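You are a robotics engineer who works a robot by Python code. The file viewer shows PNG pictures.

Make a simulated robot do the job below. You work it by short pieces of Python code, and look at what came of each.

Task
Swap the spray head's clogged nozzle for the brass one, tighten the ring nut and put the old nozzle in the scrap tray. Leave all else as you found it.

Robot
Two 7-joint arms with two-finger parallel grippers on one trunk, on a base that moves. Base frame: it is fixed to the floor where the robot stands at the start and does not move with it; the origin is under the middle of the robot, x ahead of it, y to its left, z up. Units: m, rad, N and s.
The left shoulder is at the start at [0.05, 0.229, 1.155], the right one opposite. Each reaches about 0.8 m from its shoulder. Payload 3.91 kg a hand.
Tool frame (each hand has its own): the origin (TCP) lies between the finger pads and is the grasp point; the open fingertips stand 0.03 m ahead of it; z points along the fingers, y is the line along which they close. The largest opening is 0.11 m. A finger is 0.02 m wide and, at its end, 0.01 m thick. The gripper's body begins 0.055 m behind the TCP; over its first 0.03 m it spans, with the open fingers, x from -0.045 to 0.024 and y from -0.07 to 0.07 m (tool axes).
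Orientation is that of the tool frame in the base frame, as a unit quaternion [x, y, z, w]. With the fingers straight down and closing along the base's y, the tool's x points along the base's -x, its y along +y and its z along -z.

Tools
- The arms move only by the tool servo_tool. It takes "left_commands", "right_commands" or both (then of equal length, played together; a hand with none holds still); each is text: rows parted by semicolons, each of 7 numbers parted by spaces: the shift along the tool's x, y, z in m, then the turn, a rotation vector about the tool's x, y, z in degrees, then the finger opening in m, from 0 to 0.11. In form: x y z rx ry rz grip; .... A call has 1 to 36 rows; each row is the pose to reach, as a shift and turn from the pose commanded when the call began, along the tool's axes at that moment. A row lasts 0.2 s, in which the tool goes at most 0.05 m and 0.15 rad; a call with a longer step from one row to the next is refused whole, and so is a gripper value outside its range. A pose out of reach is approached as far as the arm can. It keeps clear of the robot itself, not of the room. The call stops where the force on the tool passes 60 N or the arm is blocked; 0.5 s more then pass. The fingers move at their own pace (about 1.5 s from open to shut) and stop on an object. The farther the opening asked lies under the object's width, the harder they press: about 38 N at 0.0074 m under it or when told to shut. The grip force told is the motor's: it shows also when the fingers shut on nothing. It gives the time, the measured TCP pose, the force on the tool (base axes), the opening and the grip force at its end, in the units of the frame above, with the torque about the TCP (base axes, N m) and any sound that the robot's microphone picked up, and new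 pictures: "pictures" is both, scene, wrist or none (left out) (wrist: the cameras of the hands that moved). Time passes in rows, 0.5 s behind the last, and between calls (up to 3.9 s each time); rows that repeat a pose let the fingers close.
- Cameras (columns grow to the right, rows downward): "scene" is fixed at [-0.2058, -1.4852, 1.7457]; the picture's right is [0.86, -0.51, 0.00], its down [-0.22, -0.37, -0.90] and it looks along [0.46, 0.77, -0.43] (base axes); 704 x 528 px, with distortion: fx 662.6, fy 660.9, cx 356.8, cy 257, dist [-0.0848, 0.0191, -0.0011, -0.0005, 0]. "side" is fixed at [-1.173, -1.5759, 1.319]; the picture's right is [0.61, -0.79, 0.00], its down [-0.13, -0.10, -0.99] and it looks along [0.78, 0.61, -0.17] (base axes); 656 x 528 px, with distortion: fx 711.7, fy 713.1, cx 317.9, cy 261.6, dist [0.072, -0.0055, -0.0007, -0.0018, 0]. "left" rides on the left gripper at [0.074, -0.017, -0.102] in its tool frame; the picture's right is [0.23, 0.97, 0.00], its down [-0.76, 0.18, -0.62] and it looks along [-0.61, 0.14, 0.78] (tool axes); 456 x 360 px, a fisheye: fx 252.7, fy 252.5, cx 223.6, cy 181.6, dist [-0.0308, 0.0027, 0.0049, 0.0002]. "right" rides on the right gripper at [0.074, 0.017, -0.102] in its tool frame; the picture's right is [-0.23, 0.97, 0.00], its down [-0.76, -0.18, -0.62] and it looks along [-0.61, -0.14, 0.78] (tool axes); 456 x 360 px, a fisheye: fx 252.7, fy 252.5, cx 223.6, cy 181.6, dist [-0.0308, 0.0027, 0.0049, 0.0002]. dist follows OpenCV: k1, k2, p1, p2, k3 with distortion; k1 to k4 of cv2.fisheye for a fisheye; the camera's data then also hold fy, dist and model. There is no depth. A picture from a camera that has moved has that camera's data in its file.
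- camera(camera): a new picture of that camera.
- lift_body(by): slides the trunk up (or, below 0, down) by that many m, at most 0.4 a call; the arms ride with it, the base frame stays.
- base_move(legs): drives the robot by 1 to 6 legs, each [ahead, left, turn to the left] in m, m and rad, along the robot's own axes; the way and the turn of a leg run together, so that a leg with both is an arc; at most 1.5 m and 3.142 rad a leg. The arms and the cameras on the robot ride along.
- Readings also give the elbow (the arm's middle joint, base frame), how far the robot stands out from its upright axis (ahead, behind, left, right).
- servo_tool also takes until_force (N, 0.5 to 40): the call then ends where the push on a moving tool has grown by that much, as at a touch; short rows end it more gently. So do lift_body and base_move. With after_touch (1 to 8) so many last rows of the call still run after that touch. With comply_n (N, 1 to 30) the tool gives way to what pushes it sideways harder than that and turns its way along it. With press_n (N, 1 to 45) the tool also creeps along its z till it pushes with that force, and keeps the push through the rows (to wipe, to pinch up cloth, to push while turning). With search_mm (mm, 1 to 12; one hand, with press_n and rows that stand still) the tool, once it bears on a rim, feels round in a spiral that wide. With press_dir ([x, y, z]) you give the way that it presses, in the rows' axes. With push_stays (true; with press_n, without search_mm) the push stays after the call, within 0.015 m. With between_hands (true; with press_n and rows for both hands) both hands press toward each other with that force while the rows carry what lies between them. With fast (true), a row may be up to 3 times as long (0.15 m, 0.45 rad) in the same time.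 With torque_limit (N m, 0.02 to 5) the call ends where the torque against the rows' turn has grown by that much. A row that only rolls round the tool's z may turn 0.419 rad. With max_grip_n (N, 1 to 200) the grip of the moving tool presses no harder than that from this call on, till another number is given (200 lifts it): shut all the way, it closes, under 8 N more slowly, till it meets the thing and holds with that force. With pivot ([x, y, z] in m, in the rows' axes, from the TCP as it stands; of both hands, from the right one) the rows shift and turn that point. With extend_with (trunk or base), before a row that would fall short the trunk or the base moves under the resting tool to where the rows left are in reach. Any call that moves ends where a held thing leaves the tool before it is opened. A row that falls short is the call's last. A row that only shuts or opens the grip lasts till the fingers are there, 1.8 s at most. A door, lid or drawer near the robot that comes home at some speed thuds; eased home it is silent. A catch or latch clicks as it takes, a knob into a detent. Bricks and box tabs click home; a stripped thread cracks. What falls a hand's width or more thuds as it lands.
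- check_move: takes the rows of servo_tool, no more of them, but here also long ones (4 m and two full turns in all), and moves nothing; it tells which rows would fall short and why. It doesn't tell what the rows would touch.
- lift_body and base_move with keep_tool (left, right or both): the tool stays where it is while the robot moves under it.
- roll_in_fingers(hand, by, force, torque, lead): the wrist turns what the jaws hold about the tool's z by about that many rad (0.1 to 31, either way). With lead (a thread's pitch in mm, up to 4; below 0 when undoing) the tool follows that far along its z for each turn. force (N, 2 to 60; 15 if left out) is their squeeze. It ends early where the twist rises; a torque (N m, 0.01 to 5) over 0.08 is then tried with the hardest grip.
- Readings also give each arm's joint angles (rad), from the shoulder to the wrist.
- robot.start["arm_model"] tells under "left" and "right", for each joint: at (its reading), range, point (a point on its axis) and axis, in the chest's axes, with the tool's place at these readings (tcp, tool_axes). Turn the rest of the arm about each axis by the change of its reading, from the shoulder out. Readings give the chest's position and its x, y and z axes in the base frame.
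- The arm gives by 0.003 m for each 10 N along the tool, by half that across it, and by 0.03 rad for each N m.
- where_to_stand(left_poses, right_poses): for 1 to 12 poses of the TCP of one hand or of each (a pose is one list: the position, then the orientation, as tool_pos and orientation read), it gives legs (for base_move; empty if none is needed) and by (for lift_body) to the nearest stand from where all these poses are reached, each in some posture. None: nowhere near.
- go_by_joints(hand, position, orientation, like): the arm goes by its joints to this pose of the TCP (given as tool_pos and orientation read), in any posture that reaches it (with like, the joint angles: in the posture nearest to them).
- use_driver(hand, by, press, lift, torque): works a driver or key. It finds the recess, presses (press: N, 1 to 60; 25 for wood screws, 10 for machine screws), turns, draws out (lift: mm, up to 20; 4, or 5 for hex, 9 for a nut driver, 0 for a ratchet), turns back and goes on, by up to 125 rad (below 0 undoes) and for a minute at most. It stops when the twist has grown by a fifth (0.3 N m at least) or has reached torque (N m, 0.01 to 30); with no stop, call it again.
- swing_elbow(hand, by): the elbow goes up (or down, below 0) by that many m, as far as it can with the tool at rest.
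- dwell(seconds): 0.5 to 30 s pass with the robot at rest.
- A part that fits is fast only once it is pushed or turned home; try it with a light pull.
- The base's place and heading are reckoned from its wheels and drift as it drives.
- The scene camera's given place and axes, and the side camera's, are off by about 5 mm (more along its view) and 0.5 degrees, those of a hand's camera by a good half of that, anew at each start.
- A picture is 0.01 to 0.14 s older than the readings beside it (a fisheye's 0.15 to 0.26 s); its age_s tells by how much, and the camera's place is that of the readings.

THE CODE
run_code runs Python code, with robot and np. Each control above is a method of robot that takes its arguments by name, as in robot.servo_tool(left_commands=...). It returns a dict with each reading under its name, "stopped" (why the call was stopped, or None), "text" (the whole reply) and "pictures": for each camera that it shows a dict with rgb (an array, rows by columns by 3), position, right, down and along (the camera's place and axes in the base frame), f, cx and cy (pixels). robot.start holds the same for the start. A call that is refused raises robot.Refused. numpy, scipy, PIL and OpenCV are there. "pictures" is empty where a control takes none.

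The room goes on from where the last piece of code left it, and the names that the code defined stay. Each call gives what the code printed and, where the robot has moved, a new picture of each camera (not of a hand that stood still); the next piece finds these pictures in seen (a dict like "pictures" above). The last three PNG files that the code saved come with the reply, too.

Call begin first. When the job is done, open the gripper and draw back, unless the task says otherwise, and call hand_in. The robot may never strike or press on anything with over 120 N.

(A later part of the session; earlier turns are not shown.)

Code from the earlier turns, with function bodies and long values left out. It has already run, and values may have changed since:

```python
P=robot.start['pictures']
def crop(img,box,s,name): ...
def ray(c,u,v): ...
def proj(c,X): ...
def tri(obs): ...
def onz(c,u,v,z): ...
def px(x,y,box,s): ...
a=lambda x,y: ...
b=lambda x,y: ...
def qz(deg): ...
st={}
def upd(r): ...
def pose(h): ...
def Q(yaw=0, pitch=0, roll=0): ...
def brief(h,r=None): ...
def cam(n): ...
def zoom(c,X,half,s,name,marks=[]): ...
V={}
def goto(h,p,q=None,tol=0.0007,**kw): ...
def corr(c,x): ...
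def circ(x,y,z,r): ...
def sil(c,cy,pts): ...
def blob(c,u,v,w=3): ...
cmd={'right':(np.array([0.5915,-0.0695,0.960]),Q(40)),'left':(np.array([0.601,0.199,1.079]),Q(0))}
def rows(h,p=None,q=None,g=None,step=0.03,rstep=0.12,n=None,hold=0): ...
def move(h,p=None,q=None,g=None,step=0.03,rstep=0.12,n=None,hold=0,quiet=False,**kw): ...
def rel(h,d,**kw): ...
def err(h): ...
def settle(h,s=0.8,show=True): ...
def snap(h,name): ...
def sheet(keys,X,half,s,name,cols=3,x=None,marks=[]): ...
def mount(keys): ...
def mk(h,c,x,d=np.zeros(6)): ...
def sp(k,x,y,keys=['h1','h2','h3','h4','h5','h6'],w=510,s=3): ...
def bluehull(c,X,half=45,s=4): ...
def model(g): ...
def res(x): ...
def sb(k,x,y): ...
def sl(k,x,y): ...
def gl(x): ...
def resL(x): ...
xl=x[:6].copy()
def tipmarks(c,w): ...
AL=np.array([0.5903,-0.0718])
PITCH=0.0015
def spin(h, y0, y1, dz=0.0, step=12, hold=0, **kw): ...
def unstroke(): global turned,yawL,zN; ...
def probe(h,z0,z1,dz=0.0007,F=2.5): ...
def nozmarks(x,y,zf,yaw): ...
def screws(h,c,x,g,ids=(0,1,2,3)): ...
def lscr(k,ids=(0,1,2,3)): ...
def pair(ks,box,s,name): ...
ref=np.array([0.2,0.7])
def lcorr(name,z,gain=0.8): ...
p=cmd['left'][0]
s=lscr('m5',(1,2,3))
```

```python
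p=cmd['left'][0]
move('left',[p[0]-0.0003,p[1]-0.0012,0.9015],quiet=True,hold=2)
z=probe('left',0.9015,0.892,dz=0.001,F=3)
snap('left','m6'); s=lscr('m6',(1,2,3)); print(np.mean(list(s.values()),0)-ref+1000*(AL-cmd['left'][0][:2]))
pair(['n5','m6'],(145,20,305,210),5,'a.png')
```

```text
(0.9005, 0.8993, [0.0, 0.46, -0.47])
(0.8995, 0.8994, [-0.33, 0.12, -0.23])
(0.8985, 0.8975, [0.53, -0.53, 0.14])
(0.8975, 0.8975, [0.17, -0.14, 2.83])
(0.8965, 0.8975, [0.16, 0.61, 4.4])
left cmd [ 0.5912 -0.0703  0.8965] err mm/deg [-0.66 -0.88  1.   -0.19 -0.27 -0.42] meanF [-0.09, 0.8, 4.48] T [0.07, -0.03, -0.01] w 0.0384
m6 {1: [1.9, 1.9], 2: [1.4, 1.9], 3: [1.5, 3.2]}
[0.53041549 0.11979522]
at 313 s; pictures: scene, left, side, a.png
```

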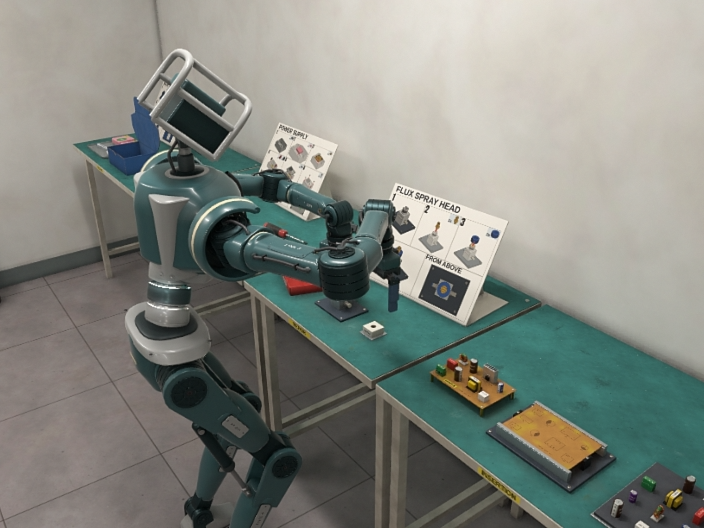

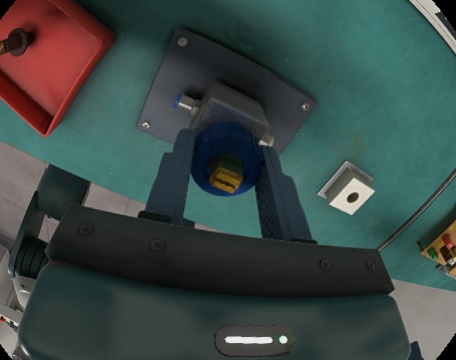

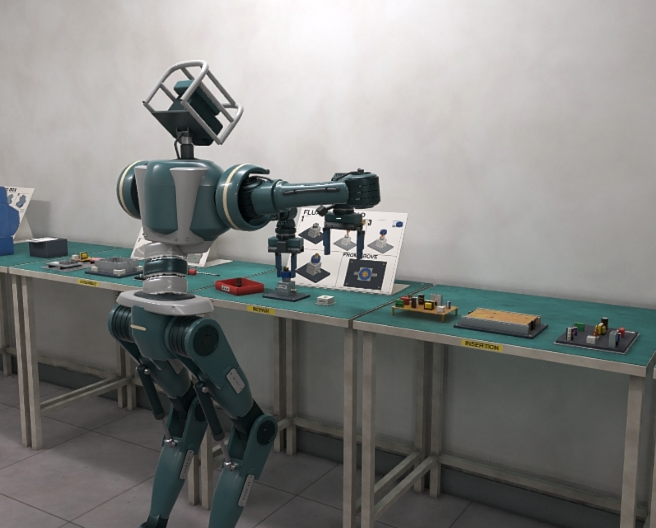

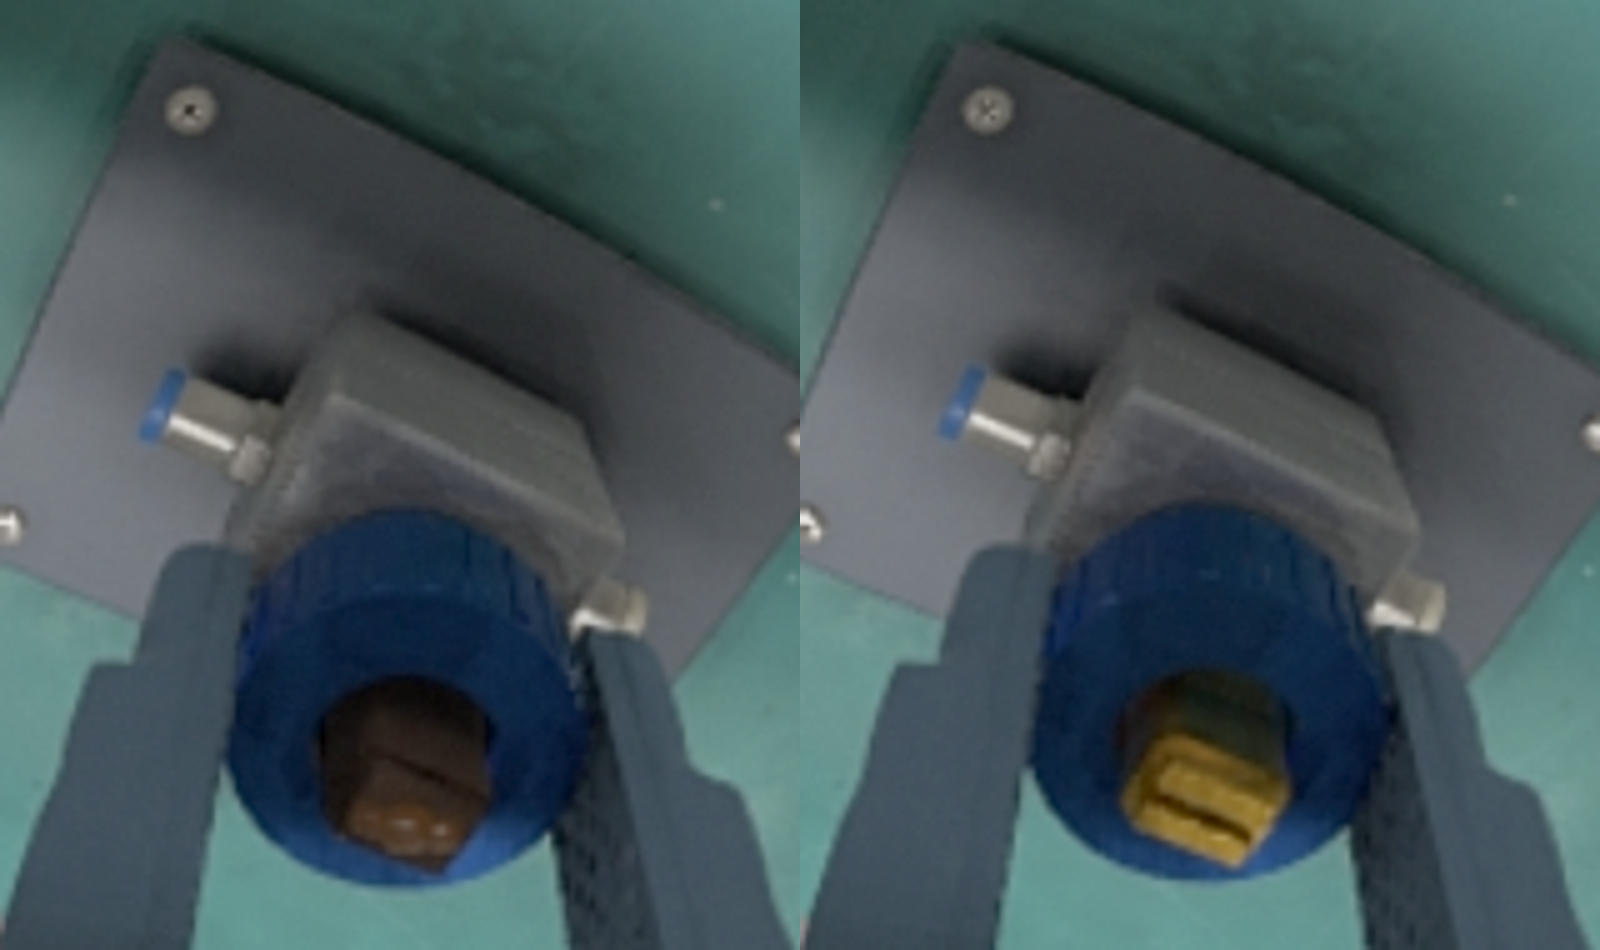

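```python
AT=np.array([0.5908,-0.0708])
move('left',[*AT,0.8965],quiet=True,hold=1)
yawL=200; tight=0
for y in range(170,-41,-30):
    p=cmd['left'][0]
    r=move('left',[*AT,p[2]-PITCH*30/360],Q(y),quiet=True,torque_limit=0.25,hold=2,n=3)
    tight+=yawL-y; yawL=y
    print(y,tight,err('left').round(2),st['left_torque'],st.get('left_mean force'),st['left_gripper_width'])
    if r['stopped']: break
if not r['stopped']:
    zN=cmd['left'][0][2]+0.001
    rel('left',[0,0,0.003],quiet=True,hold=1); settle('left')
    move('left',[*AT,zN],quiet=True,hold=1); settle('left')
c=snap('left','m7'); zoom(mk('left',c,xl),[*AL,0.88],70,6,'b.png')
```

```text
170 30 [-0.3   0.    0.93 -0.02 -0.23  0.02] [-0.06, -0.01, 0.01] [-1.02, 5.67, 5.89] 0.0384
140 60 [-0.3  -0.6   0.25 -0.19 -0.18  0.23] [-0.01, 0.0, 0.01] [1.1, 2.95, 5.3] 0.0384
110 90 [ 0.   -0.4   0.28 -0.07 -0.09 -0.05] [-0.04, 0.08, 0.02] [1.51, 4.36, 5.0] 0.0384
80 120 [ 0.7   2.2   1.   -0.09 -0.07  0.02] [-0.01, 0.07, 0.07] [1.56, 4.21, 4.47] 0.0384
50 150 [1.   2.   0.93 0.1  0.05 0.31] [0.01, 0.06, 0.03] [3.99, 2.74, 4.77] 0.0384
20 180 [ 1.2   1.7   0.95  0.04 -0.23  0.04] [0.11, 0.01, 0.01] [3.56, 1.8, 4.23] 0.0384
-10 210 [-1.    0.    0.88  0.07 -0.47  0.13] [0.01, 0.06, 0.03] [4.21, 2.34, 4.22] 0.0384
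-40 240 [-1.1  -0.3   0.8  -0.01 -0.36  0.12] [-0.06, 0.07, 0.04] [3.33, 1.87, 4.07] 0.0384
left cmd [ 0.5908 -0.0708  0.8985] err mm/deg [-1.2  -0.3  -2.2  -0.01 -0.36  0.23] meanF [5.86, -0.61, -2.36] T [-0.06, -0.02, 0.02] w 0.0384
left cmd [ 0.5908 -0.0708  0.8965] err mm/deg [-1.2  -0.3  -0.2  -0.05 -0.47  0.12] meanF [5.59, -0.39, -0.16] T [0.0, 0.0, 0.05] w 0.0384
left cmd [ 0.5908 -0.0708  0.8965] err mm/deg [-1.2  -0.3  -0.2   0.06 -0.51  0.12] meanF [5.68, -0.13, -0.34] T [-0.02, -0.01, 0.08] w 0.0384
b.png box (153, 94, 293, 234) s 6
at 325 s; pictures: scene, left, side, b.png
```

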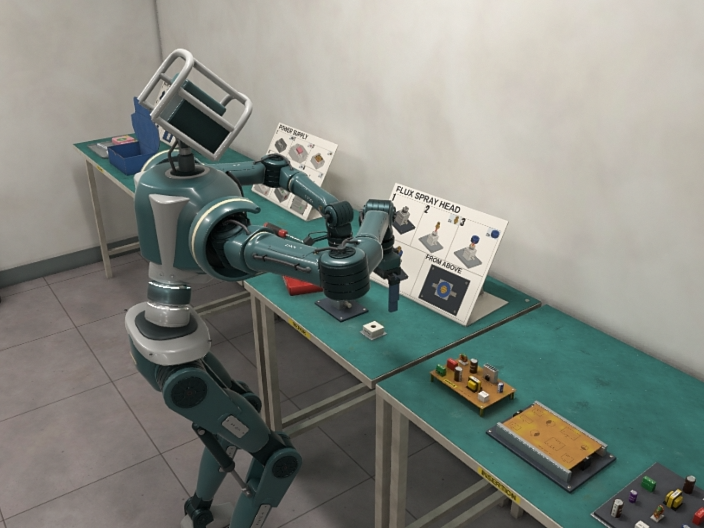

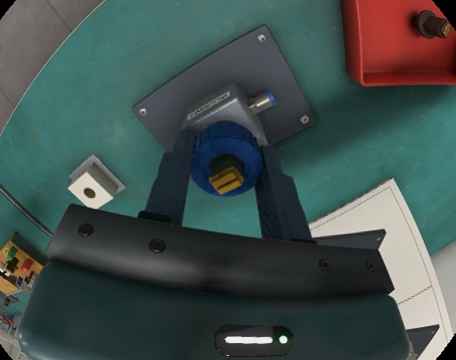

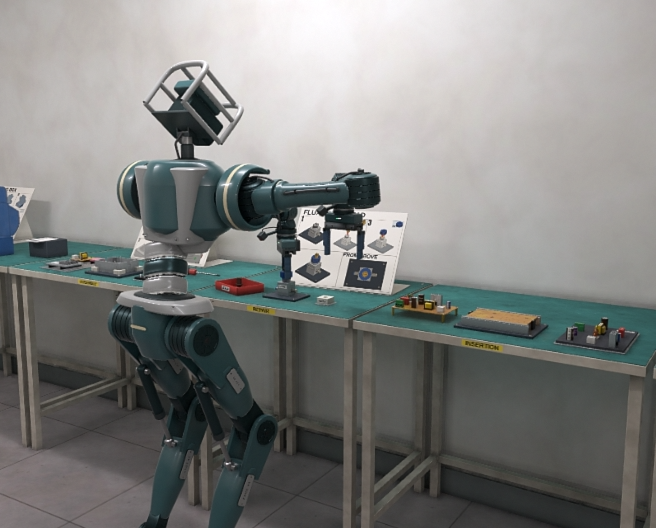

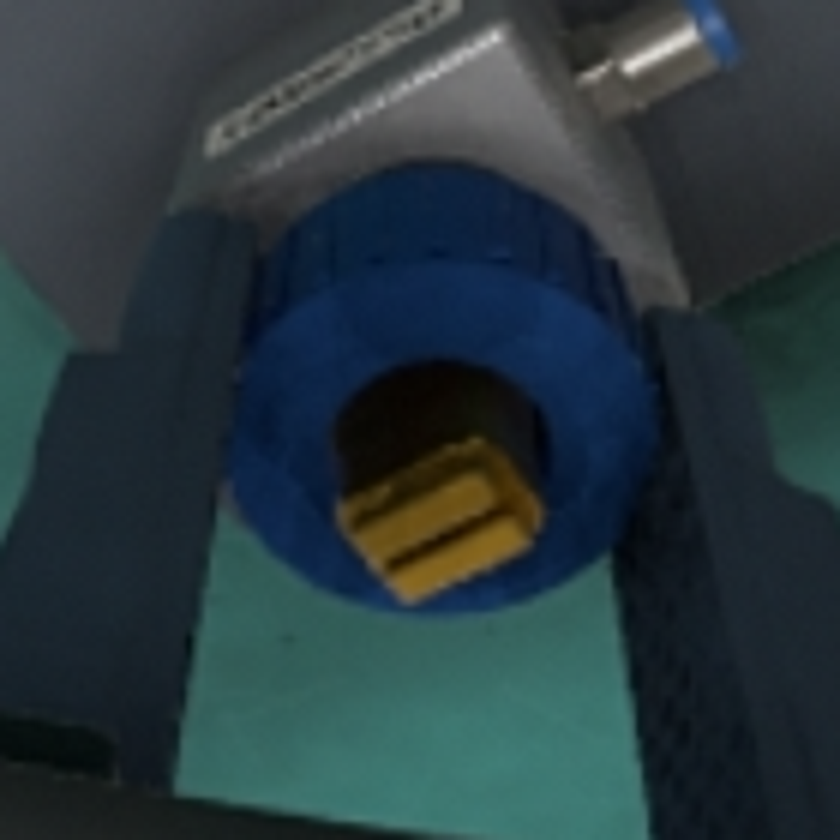

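```python
AT=np.array([0.5911,-0.0709])
def regrip(y=200,F=25):
    global yawL
    move('left',g=0.05,quiet=True)
    move('left',[*AT,zN],quiet=True)
    spin('left',yawL,y,step=20); yawL=y; settle('left',0.5,False)
    move('left',g=0.0,max_grip_n=F,hold=2,quiet=True); settle('left',0.5)
def run(ys,lim=0.2):
    global yawL,tight,zN
    for y in ys:
        zN-=PITCH*(yawL-y)/360
        r=move('left',[*AT,zN],Q(y),quiet=True,torque_limit=lim,hold=2,rstep=0.18)
        tight+=yawL-y; yawL=y
        print(y,tight,err('left').round(2),st['left_torque'],st.get('left_mean force'),st['left_gripper_width'])
        if r['stopped'] or st['left_torque'][2]>lim: return True
for i in range(3):
    regrip()
    if run([140,80,20,-40]): break
c=snap('left','m8'); zoom(mk('left',c,xl),[*AL,0.88],70,6,'b.png')
```

```text
left cmd [ 0.5911 -0.0709  0.8965] err mm/deg [-1.3  -0.8  -1.5   0.21  0.15 -0.08] meanF [-1.46, 4.15, 0.72] T [-0.08, -0.02, -0.01] w 0.0381
140 300 [-1.1   0.6  -0.15  0.15  0.07  0.01] [-0.03, -0.02, 0.04] [-1.49, 5.17, 1.35] 0.0381
80 360 [ 0.5   1.1  -0.2   0.16 -0.01  0.02] [-0.01, 0.05, 0.04] [1.31, 2.18, 0.17] 0.0381
20 420 [ 0.9   0.8  -1.35  0.15 -0.21  0.15] [0.21, -0.04, 0.07] [3.75, 1.55, 0.24] 0.0381
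-40 480 [ 1.9  -0.1  -0.7  -0.08 -0.22  0.01] [-0.06, 0.04, 0.03] [3.54, 1.65, 0.14] 0.0381
left cmd [ 0.5911 -0.0709  0.8955] err mm/deg [-3.   -1.4   1.    0.25 -0.07 -0.19] meanF [-1.46, 4.04, 0.63] T [-0.1, -0.02, 0.0] w 0.0383
140 540 [-2.9   1.4  -0.25  0.15  0.07 -0.13] [-0.04, 0.03, 0.04] [-2.04, 8.11, 3.77] 0.0383
80 600 [-0.4   1.   -0.1   0.24 -0.1   0.18] [0.13, -0.07, 0.06] [0.9, 7.61, 1.03] 0.0383
20 660 [ 0.3   0.1  -1.45  0.08 -0.45 -0.08] [-0.02, -0.03, 0.02] [3.99, 3.71, 0.41] 0.0383
-40 720 [ 0.1  -1.3  -1.3  -0.19 -0.18 -0.13] [-0.14, -0.12, 0.04] [5.2, 2.0, 0.16] 0.0383
left cmd [ 0.5911 -0.0709  0.8945] err mm/deg [-2.8  -0.6  -0.8  -0.   -0.   -0.19] meanF [-1.55, 4.23, 0.29] T [-0.14, -0.03, 0.01] w 0.0382
140 780 [-1.8   1.3  -0.55  0.29  0.14  0.01] [0.03, 0.21, 0.06] [-1.96, 8.0, 0.67] 0.0382
80 840 [-1.3   0.6  -0.7   0.31 -0.19  0.18] [0.11, -0.16, 0.01] [-0.04, 6.44, 0.16] 0.0382
20 900 [ 0.5   0.1  -0.15 -0.05 -0.36 -0.08] [0.12, 0.0, 0.05] [3.44, 4.22, 0.01] 0.0382
-40 960 [ 1.8  -1.8  -1.5  -0.16 -0.43  0.01] [0.0, 0.08, 0.03] [5.26, 0.61, -0.05] 0.0382
left cmd [ 0.5911 -0.0709  0.8935] err mm/deg [ 1.8  -1.8  -1.5  -0.16 -0.43  0.01] meanF [5.31, 0.45, 0.07] T [-0.05, 0.04, 0.03] w 0.0382
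b.png box (153, 97, 293, 237) s 6
at 368 s; pictures: scene, left, side, b.png
```

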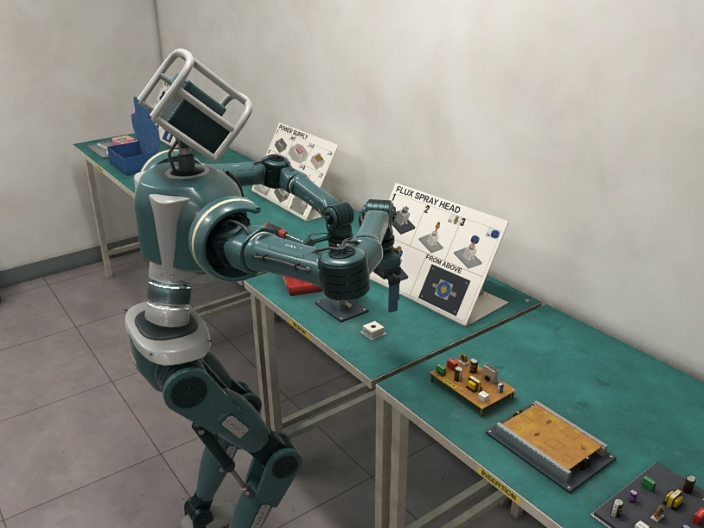

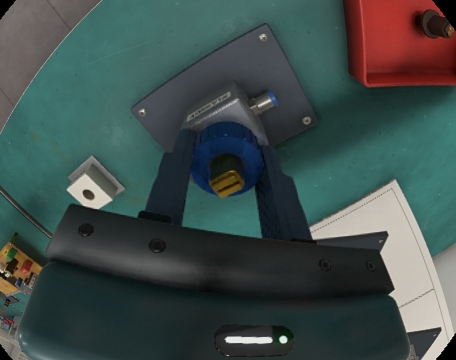

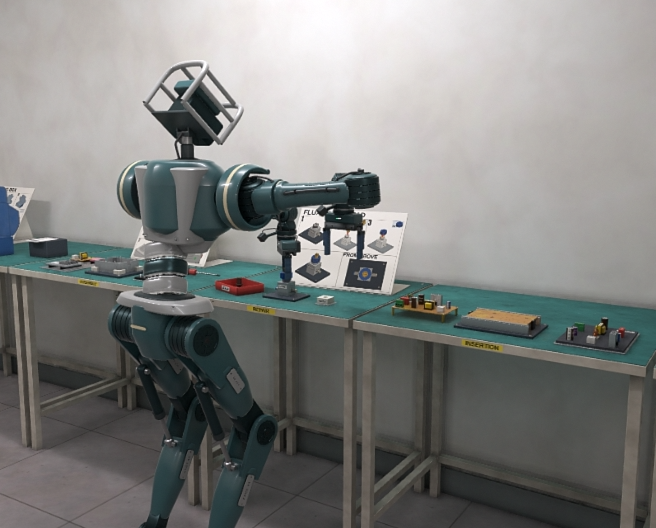

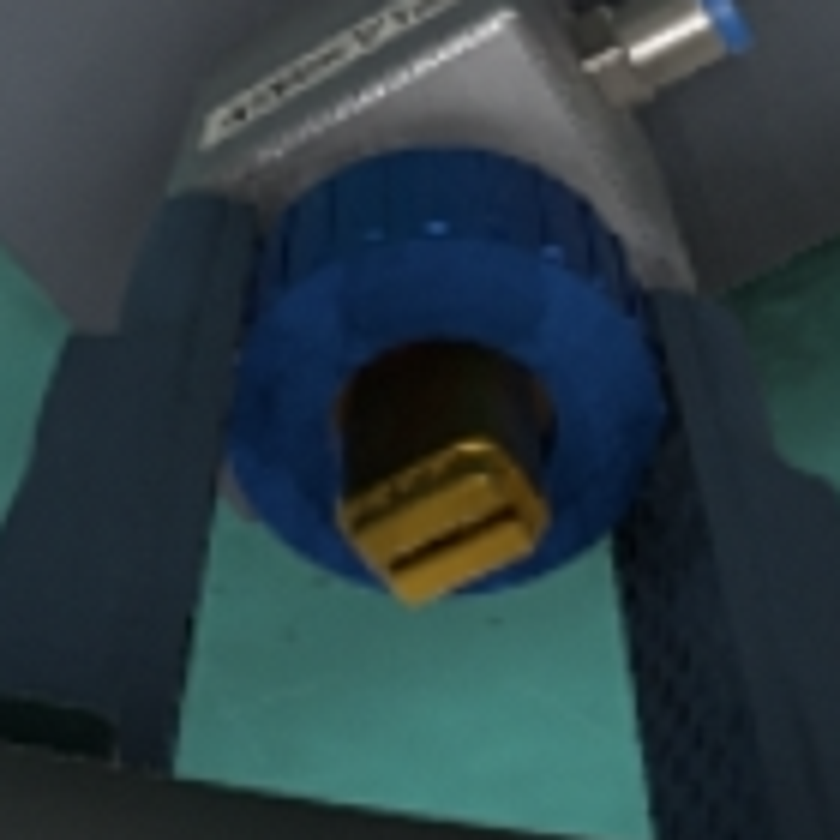

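```python
AT=np.array([0.5913,-0.0704])
regrip(180,200)
run(list(range(170,-41,-10)),lim=0.16)
settle('left')
```

```text
left cmd [ 0.5913 -0.0704  0.8935] err mm/deg [-0.2  -0.4  -3.2   0.23 -0.   -0.34] meanF [0.24, 0.1, 0.14] T [0.0, 0.04, -0.03] w 0.0388
170 970 [-0.2  -0.4  -3.16  0.23 -0.02  0.02] [-0.03, -0.03, 0.05] [0.59, 2.21, 0.33] 0.0388
160 980 [-0.2  -0.4  -3.22  0.23 -0.04 -0.39] [0.03, -0.01, 0.05] [0.65, 3.13, 0.04] 0.0388
150 990 [-0.3  -0.4  -3.17  0.3  -0.2  -0.38] [-0.01, 0.02, 0.02] [1.19, 4.49, 0.31] 0.0388
140 1000 [-0.2  -0.4  -3.13  0.07 -0.15 -0.5 ] [0.01, -0.02, 0.03] [1.47, 1.85, 0.01] 0.0388
130 1010 [-0.3  -0.4  -3.19  0.26  0.01 -0.31] [-0.05, 0.03, 0.04] [1.77, 4.02, -0.22] 0.0388
120 1020 [-0.2  -0.3  -3.15  0.14 -0.21 -0.26] [-0.05, 0.01, 0.06] [0.62, 2.63, -2.17] 0.0388
110 1030 [-0.2  -0.3  -3.21  0.09 -0.07 -0.21] [-0.06, -0.01, 0.08] [1.62, 2.48, -2.59] 0.0388
100 1040 [-0.2  -0.3  -3.17  0.16  0.01 -0.34] [-0.04, -0.02, 0.06] [-0.68, 3.88, 0.17] 0.0388
90 1050 [-0.2  -0.3  -3.12  0.08 -0.08 -0.32] [0.0, -0.08, 0.03] [-0.62, 4.01, -2.29] 0.0388
80 1060 [-0.2  -0.4  -3.18  0.31 -0.19 -0.46] [0.01, -0.04, 0.09] [-1.44, 4.15, -0.02] 0.0388
70 1070 [-1.4  -1.2  -1.74  0.    0.   -0.36] [0.07, -0.03, 0.13] [-2.33, 1.26, 0.07] 0.0388
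60 1080 [-1.6 -1.3 -1.5  0.   0.   0.1] [0.0, -0.03, 0.26] [-1.26, -1.32, -0.44] 0.0384
left cmd [ 0.5913 -0.0704  0.893 ] err mm/deg [-1.6  -1.3  -1.5  -0.1  -0.06  0.1 ] meanF [-1.72, -1.74, -0.05] T [0.02, -0.06, 0.24] w 0.0384
at 385 s; pictures: scene, left, side
```

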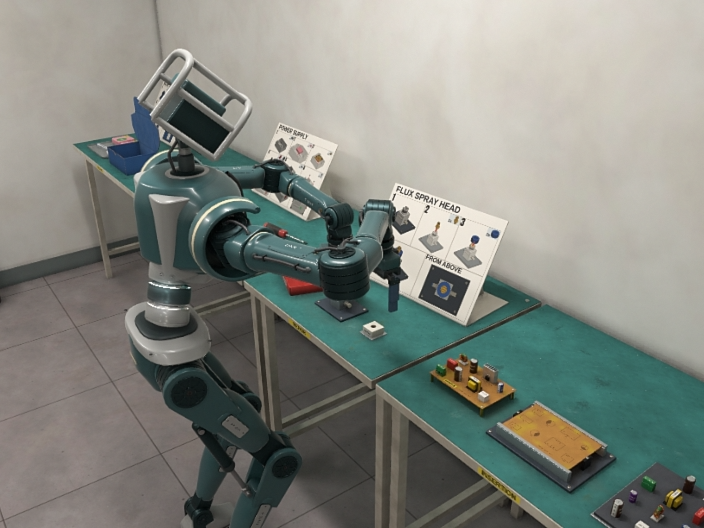

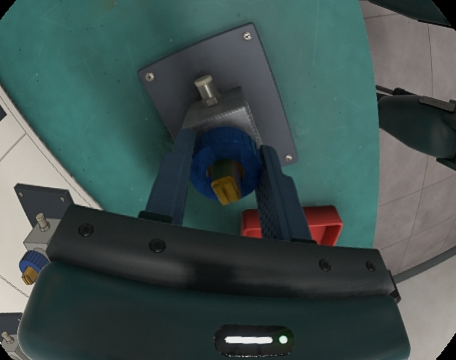

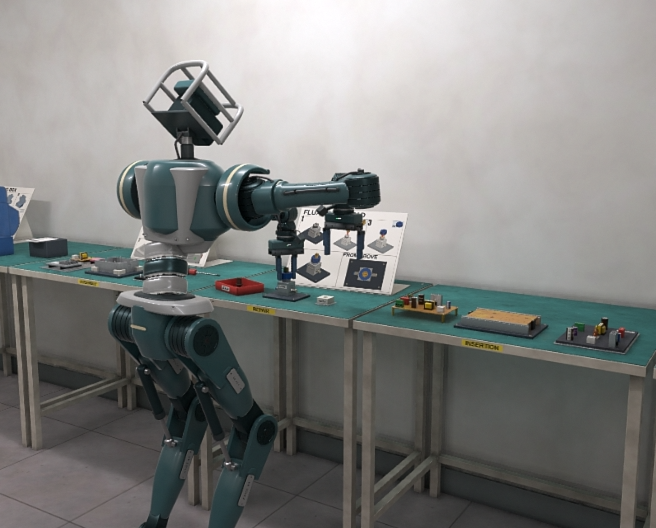

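```python
for i in range(14):
    y=yawL-3
    r=move('left',[*AT,zN],Q(y),quiet=True,torque_limit=0.5,hold=2,n=1)
    tight+=3;yawL=y
    print(y,tight,err('left').round(2),st['left_torque'],st.get('left_mean force'),st['left_gripper_width'],[l for l in r['text'].split('\n') if 'sound' in l or 'crack' in l or 'click' in l])
    if r['stopped'] or st['left_torque'][2]>0.6: break
for i in range(3): settle('left',0.5)
```

```text
57 1083 [-1.7  -1.3  -1.5  -0.05 -0.16 -0.03] [-0.02, -0.02, 0.25] [-1.43, -2.23, -0.15] 0.0384 []
54 1086 [-1.7  -1.2  -1.5  -0.15  0.05  0.26] [-0.02, -0.08, 0.33] [-1.3, -2.4, -1.86] 0.0384 []
51 1089 [-1.7  -1.2  -1.6  -0.15  0.05  0.18] [0.0, -0.04, 0.38] [-1.49, -2.19, 0.11] 0.0384 []
48 1092 [-1.8  -1.1  -1.6  -0.26  0.01  0.05] [-0.03, -0.05, 0.34] [-1.02, -2.85, -1.59] 0.0384 []
45 1095 [-1.5  -0.9  -1.5  -0.04  0.11  0.8 ] [-0.01, 0.04, 0.58] [-2.61, 0.68, -0.18] 0.0384 []
42 1098 [ 0.   -0.9  -2.   -0.04  0.11  0.96] [0.07, 0.08, 0.65] [-2.86, 1.31, -1.45] 0.0383 []
left cmd [ 0.5913 -0.0704  0.893 ] err mm/deg [ 0.   -0.9  -2.   -0.04  0.11  0.82] meanF [-2.91, 0.14, -1.8] T [0.06, 0.05, 0.67] w 0.0383
left cmd [ 0.5913 -0.0704  0.893 ] err mm/deg [ 0.   -0.9  -2.   -0.04  0.11  0.82] meanF [-2.83, -0.26, -1.74] T [0.09, 0.09, 0.67] w 0.0383
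left cmd [ 0.5913 -0.0704  0.893 ] err mm/deg [ 0.   -1.   -2.   -0.04  0.11  0.82] meanF [-2.69, -0.06, -2.01] T [0.11, 0.06, 0.64] w 0.0383
at 391 s; pictures: scene, left, side
```

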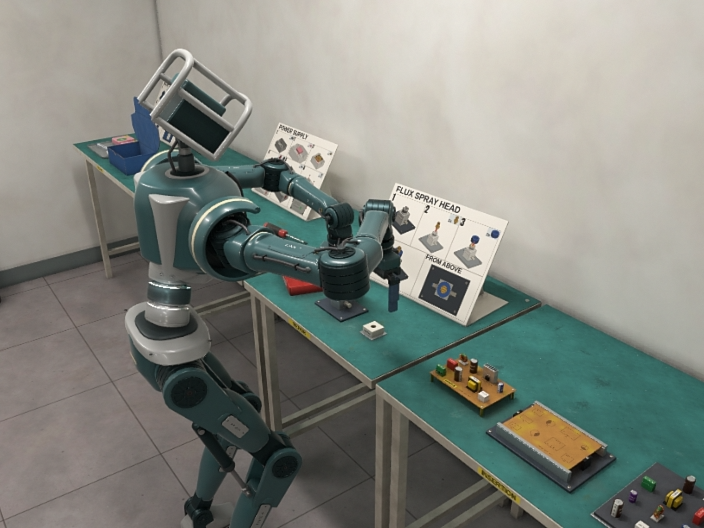

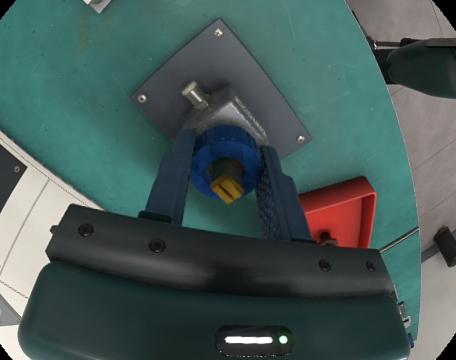

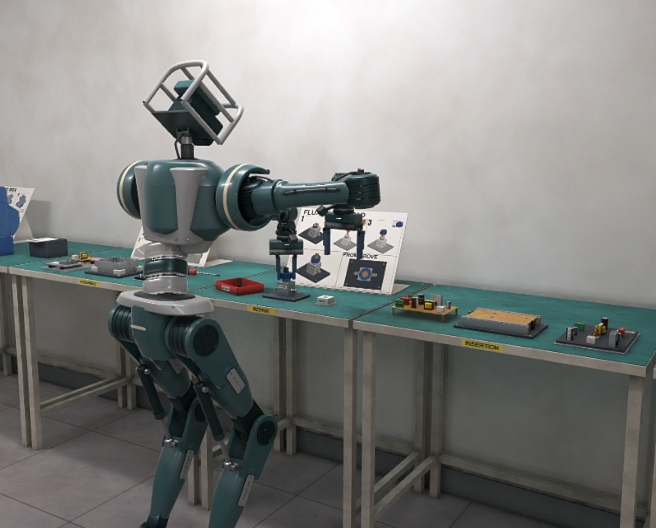

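```python
move('left',g=0.06,hold=4); settle('left')
move('left',[*AL,0.955],step=0.012,quiet=True,until_force=6)
move('left',[0.57,-0.01,0.955],Q(0,-15),g=0.11,quiet=True); snap('left','f4')
move('left',[0.59,-0.071,0.955],Q(0),quiet=True); snap('left','f1')
pair(['g4','f4'],(100,20,220,140),6,'a.png')
pair(['g1','f1'],(165,45,285,165),6,'b.png')
```

```text
left t 392.3 pos [ 0.5928 -0.0721  0.8924] ypr [41.8  0.1  0.1] F [0.7, -0.4, -0.4] T [-0.03, -0.03, -0.01] w 0.0603 gf 0.0 stopped None
   | left joints allow a turn about the tool's z of: [1.92, -4.014]
left cmd [ 0.5913 -0.0704  0.893 ] err mm/deg [ 1.6  -1.6  -0.6   0.07  0.15 -0.16] meanF [-0.1, -0.11, -0.22] T [0.01, -0.02, 0.03] w 0.0603
left cmd [ 0.57  -0.01   0.955] err mm/deg [-2.1  -2.5  -1.1   0.04 -0.06 -0.34] meanF [-0.02, -0.01, 0.27] T [0.01, -0.03, 0.01] w 0.1101
left cmd [ 0.59  -0.071  0.955] err mm/deg [-1.1  -3.4  -1.6  -0.11 -0.11 -0.34] meanF [-0.39, -0.02, -0.01] T [0.0, 0.03, 0.0] w 0.1101
at 401 s; pictures: scene, left, side, a.png, b.png
```

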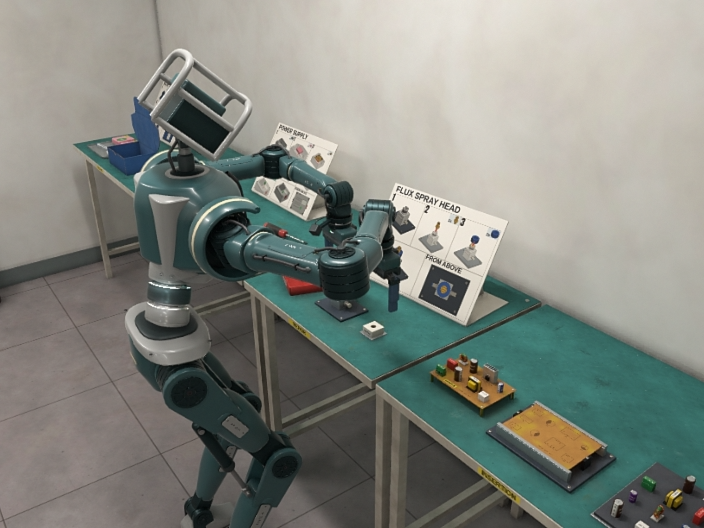

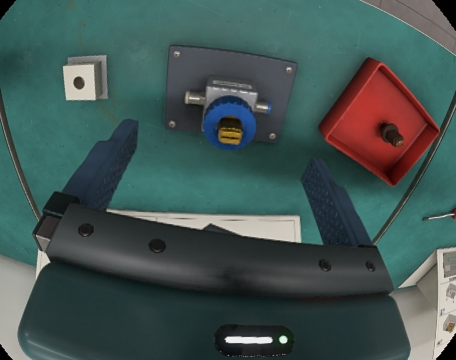

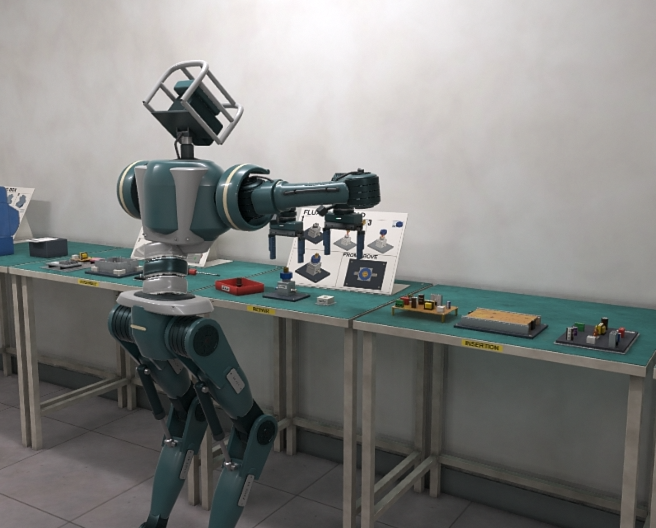

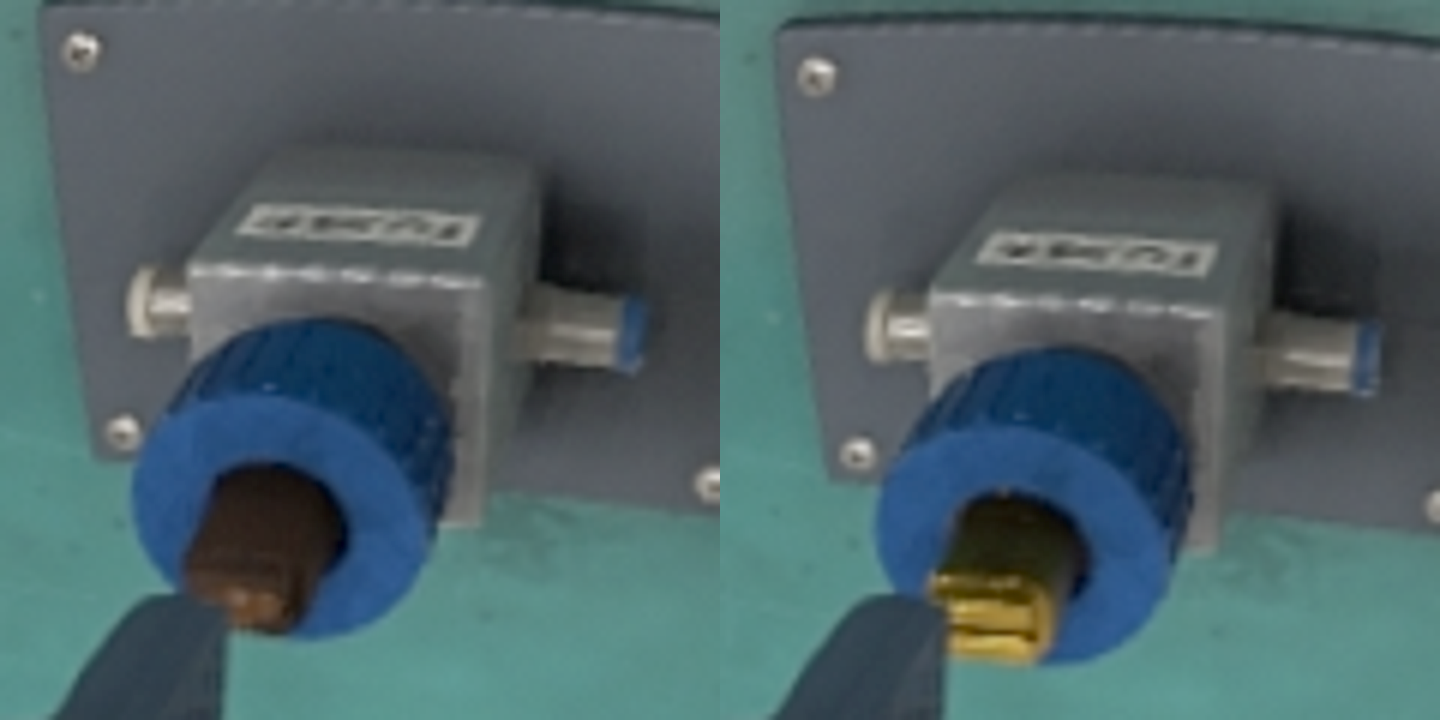

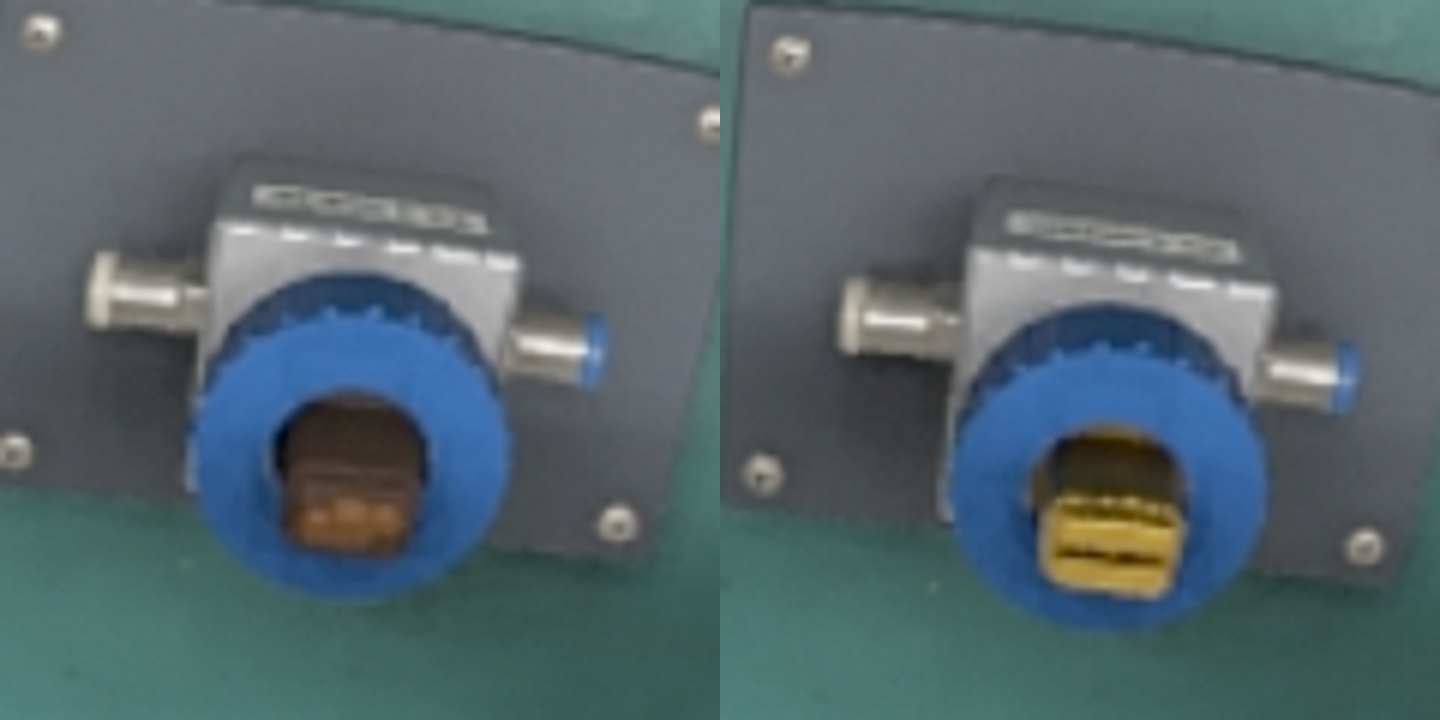

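```python
move('left',[0.59,-0.05,1.04],quiet=True)
move('left',[0.55,0.17,1.08],Q(0))
move('right',[0.54,-0.28,1.07],Q(0),g=0.11)
r=upd(robot.base_move(legs=[[-0.18,0.03,0]])); print(r['stopped'],r['robot x, y, heading'])
upd(robot.dwell(seconds=1))
V['s0']=P['scene'];V['sE']=cam('scene');V['d0']=P['side'];V['dE']=cam('side')
pair(['s0','sE'],(260,170,540,360),3,'a.png')
pair(['d0','dE'],(160,200,430,330),3,'b.png')
```

```text
left t 403.7 pos [0.5497 0.1692 1.0807] ypr [-0.3 -0.2 -0.2] F [-0.3, 0.1, -0.5] T [-0.01, -0.01, -0.01] w 0.1101 gf 0.1 stopped None
   | left joints allow a turn about the tool's z of: [1.047, -5.061]
right t 405.1 pos [ 0.54   -0.2813  1.0719] ypr [-0.1 -0.3  0.2] F [0.0, 0.3, 0.7] T [0.02, -0.01, -0.01] w 0.1095 gf 0.1 stopped None
   | right joints allow a turn about the tool's z of: [5.236, -0.873]
None [0.0019, -0.0004, -0.006]
at 408 s; pictures: scene, right, left, side, a.png, b.png
```

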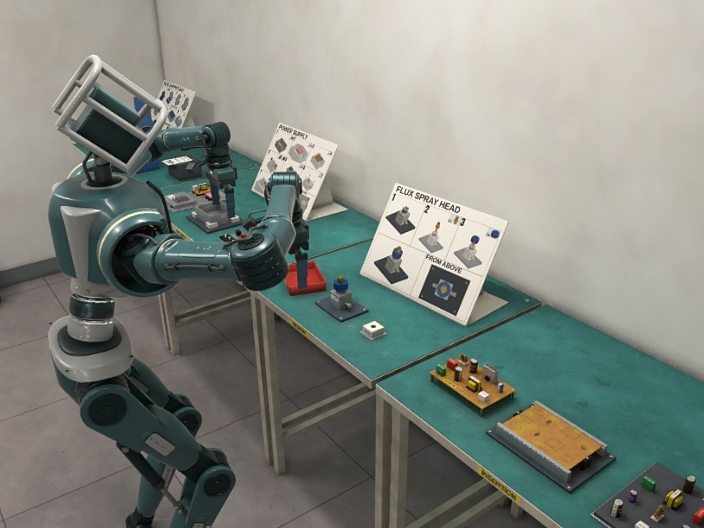

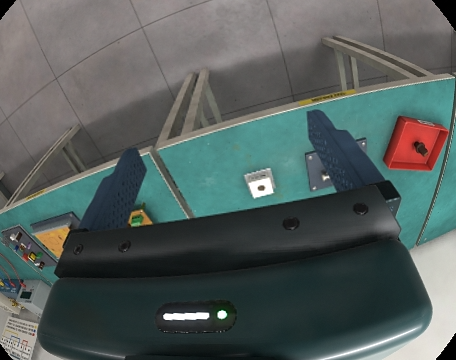

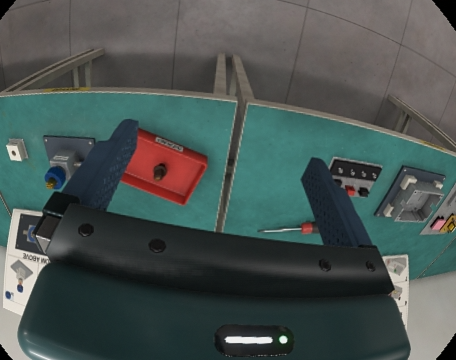

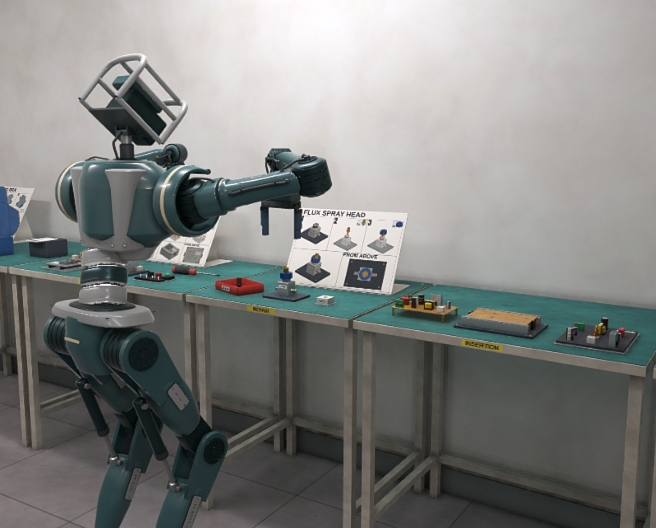

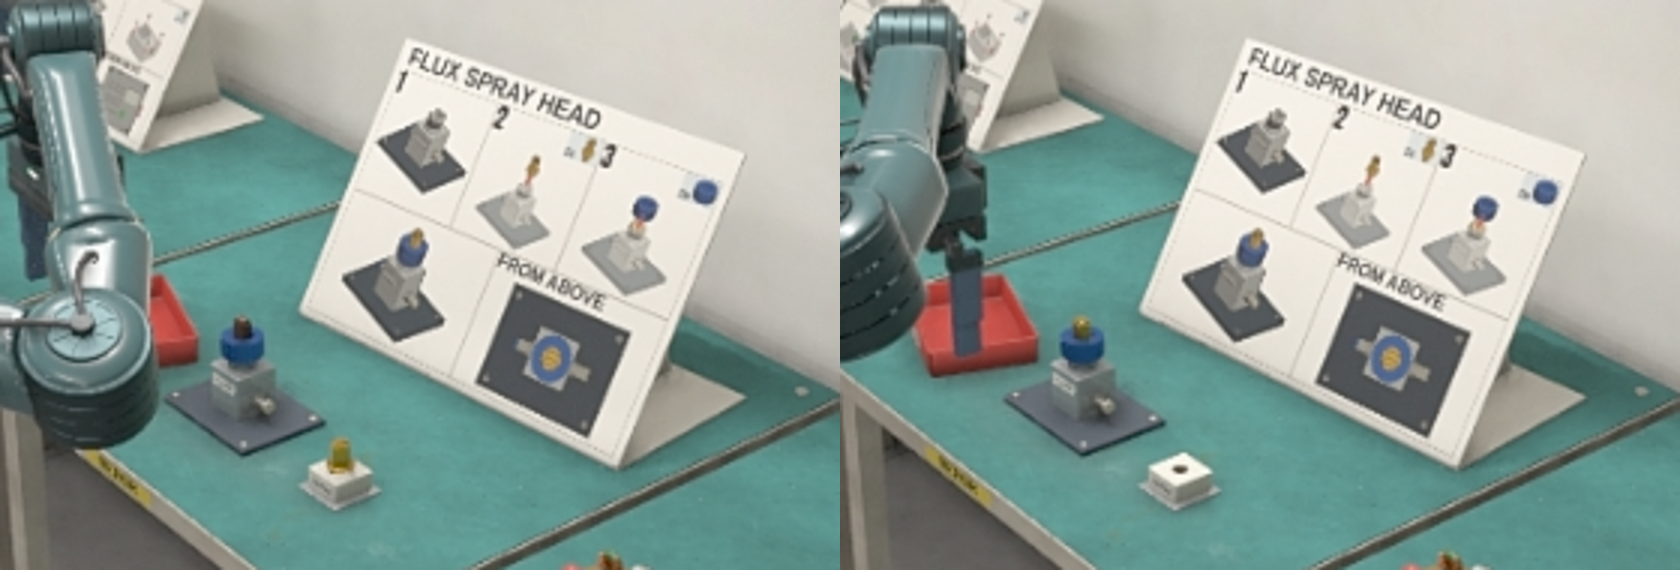

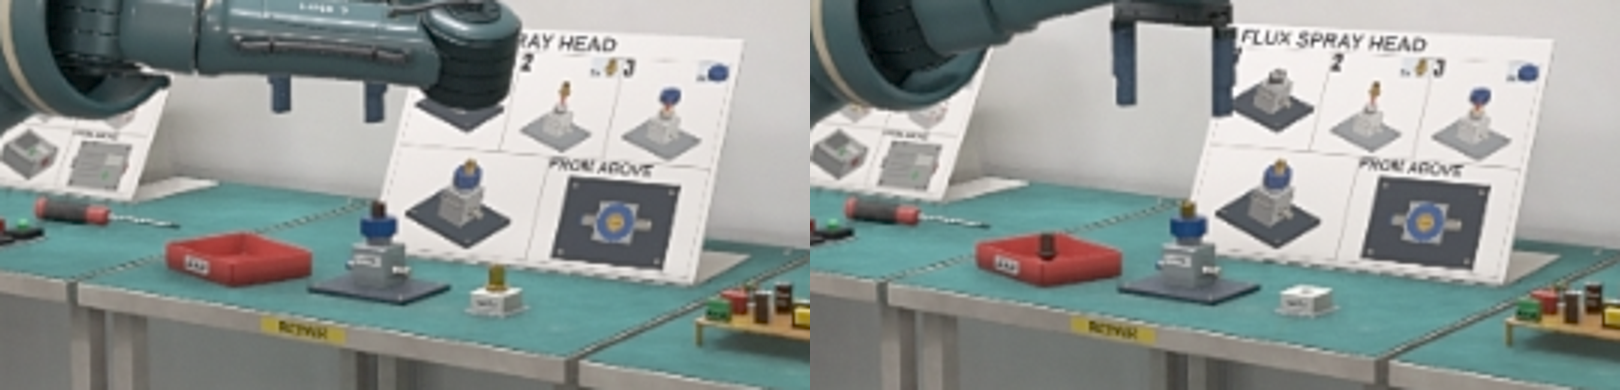

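Request:
hand_in()

```text
Handed in.
```

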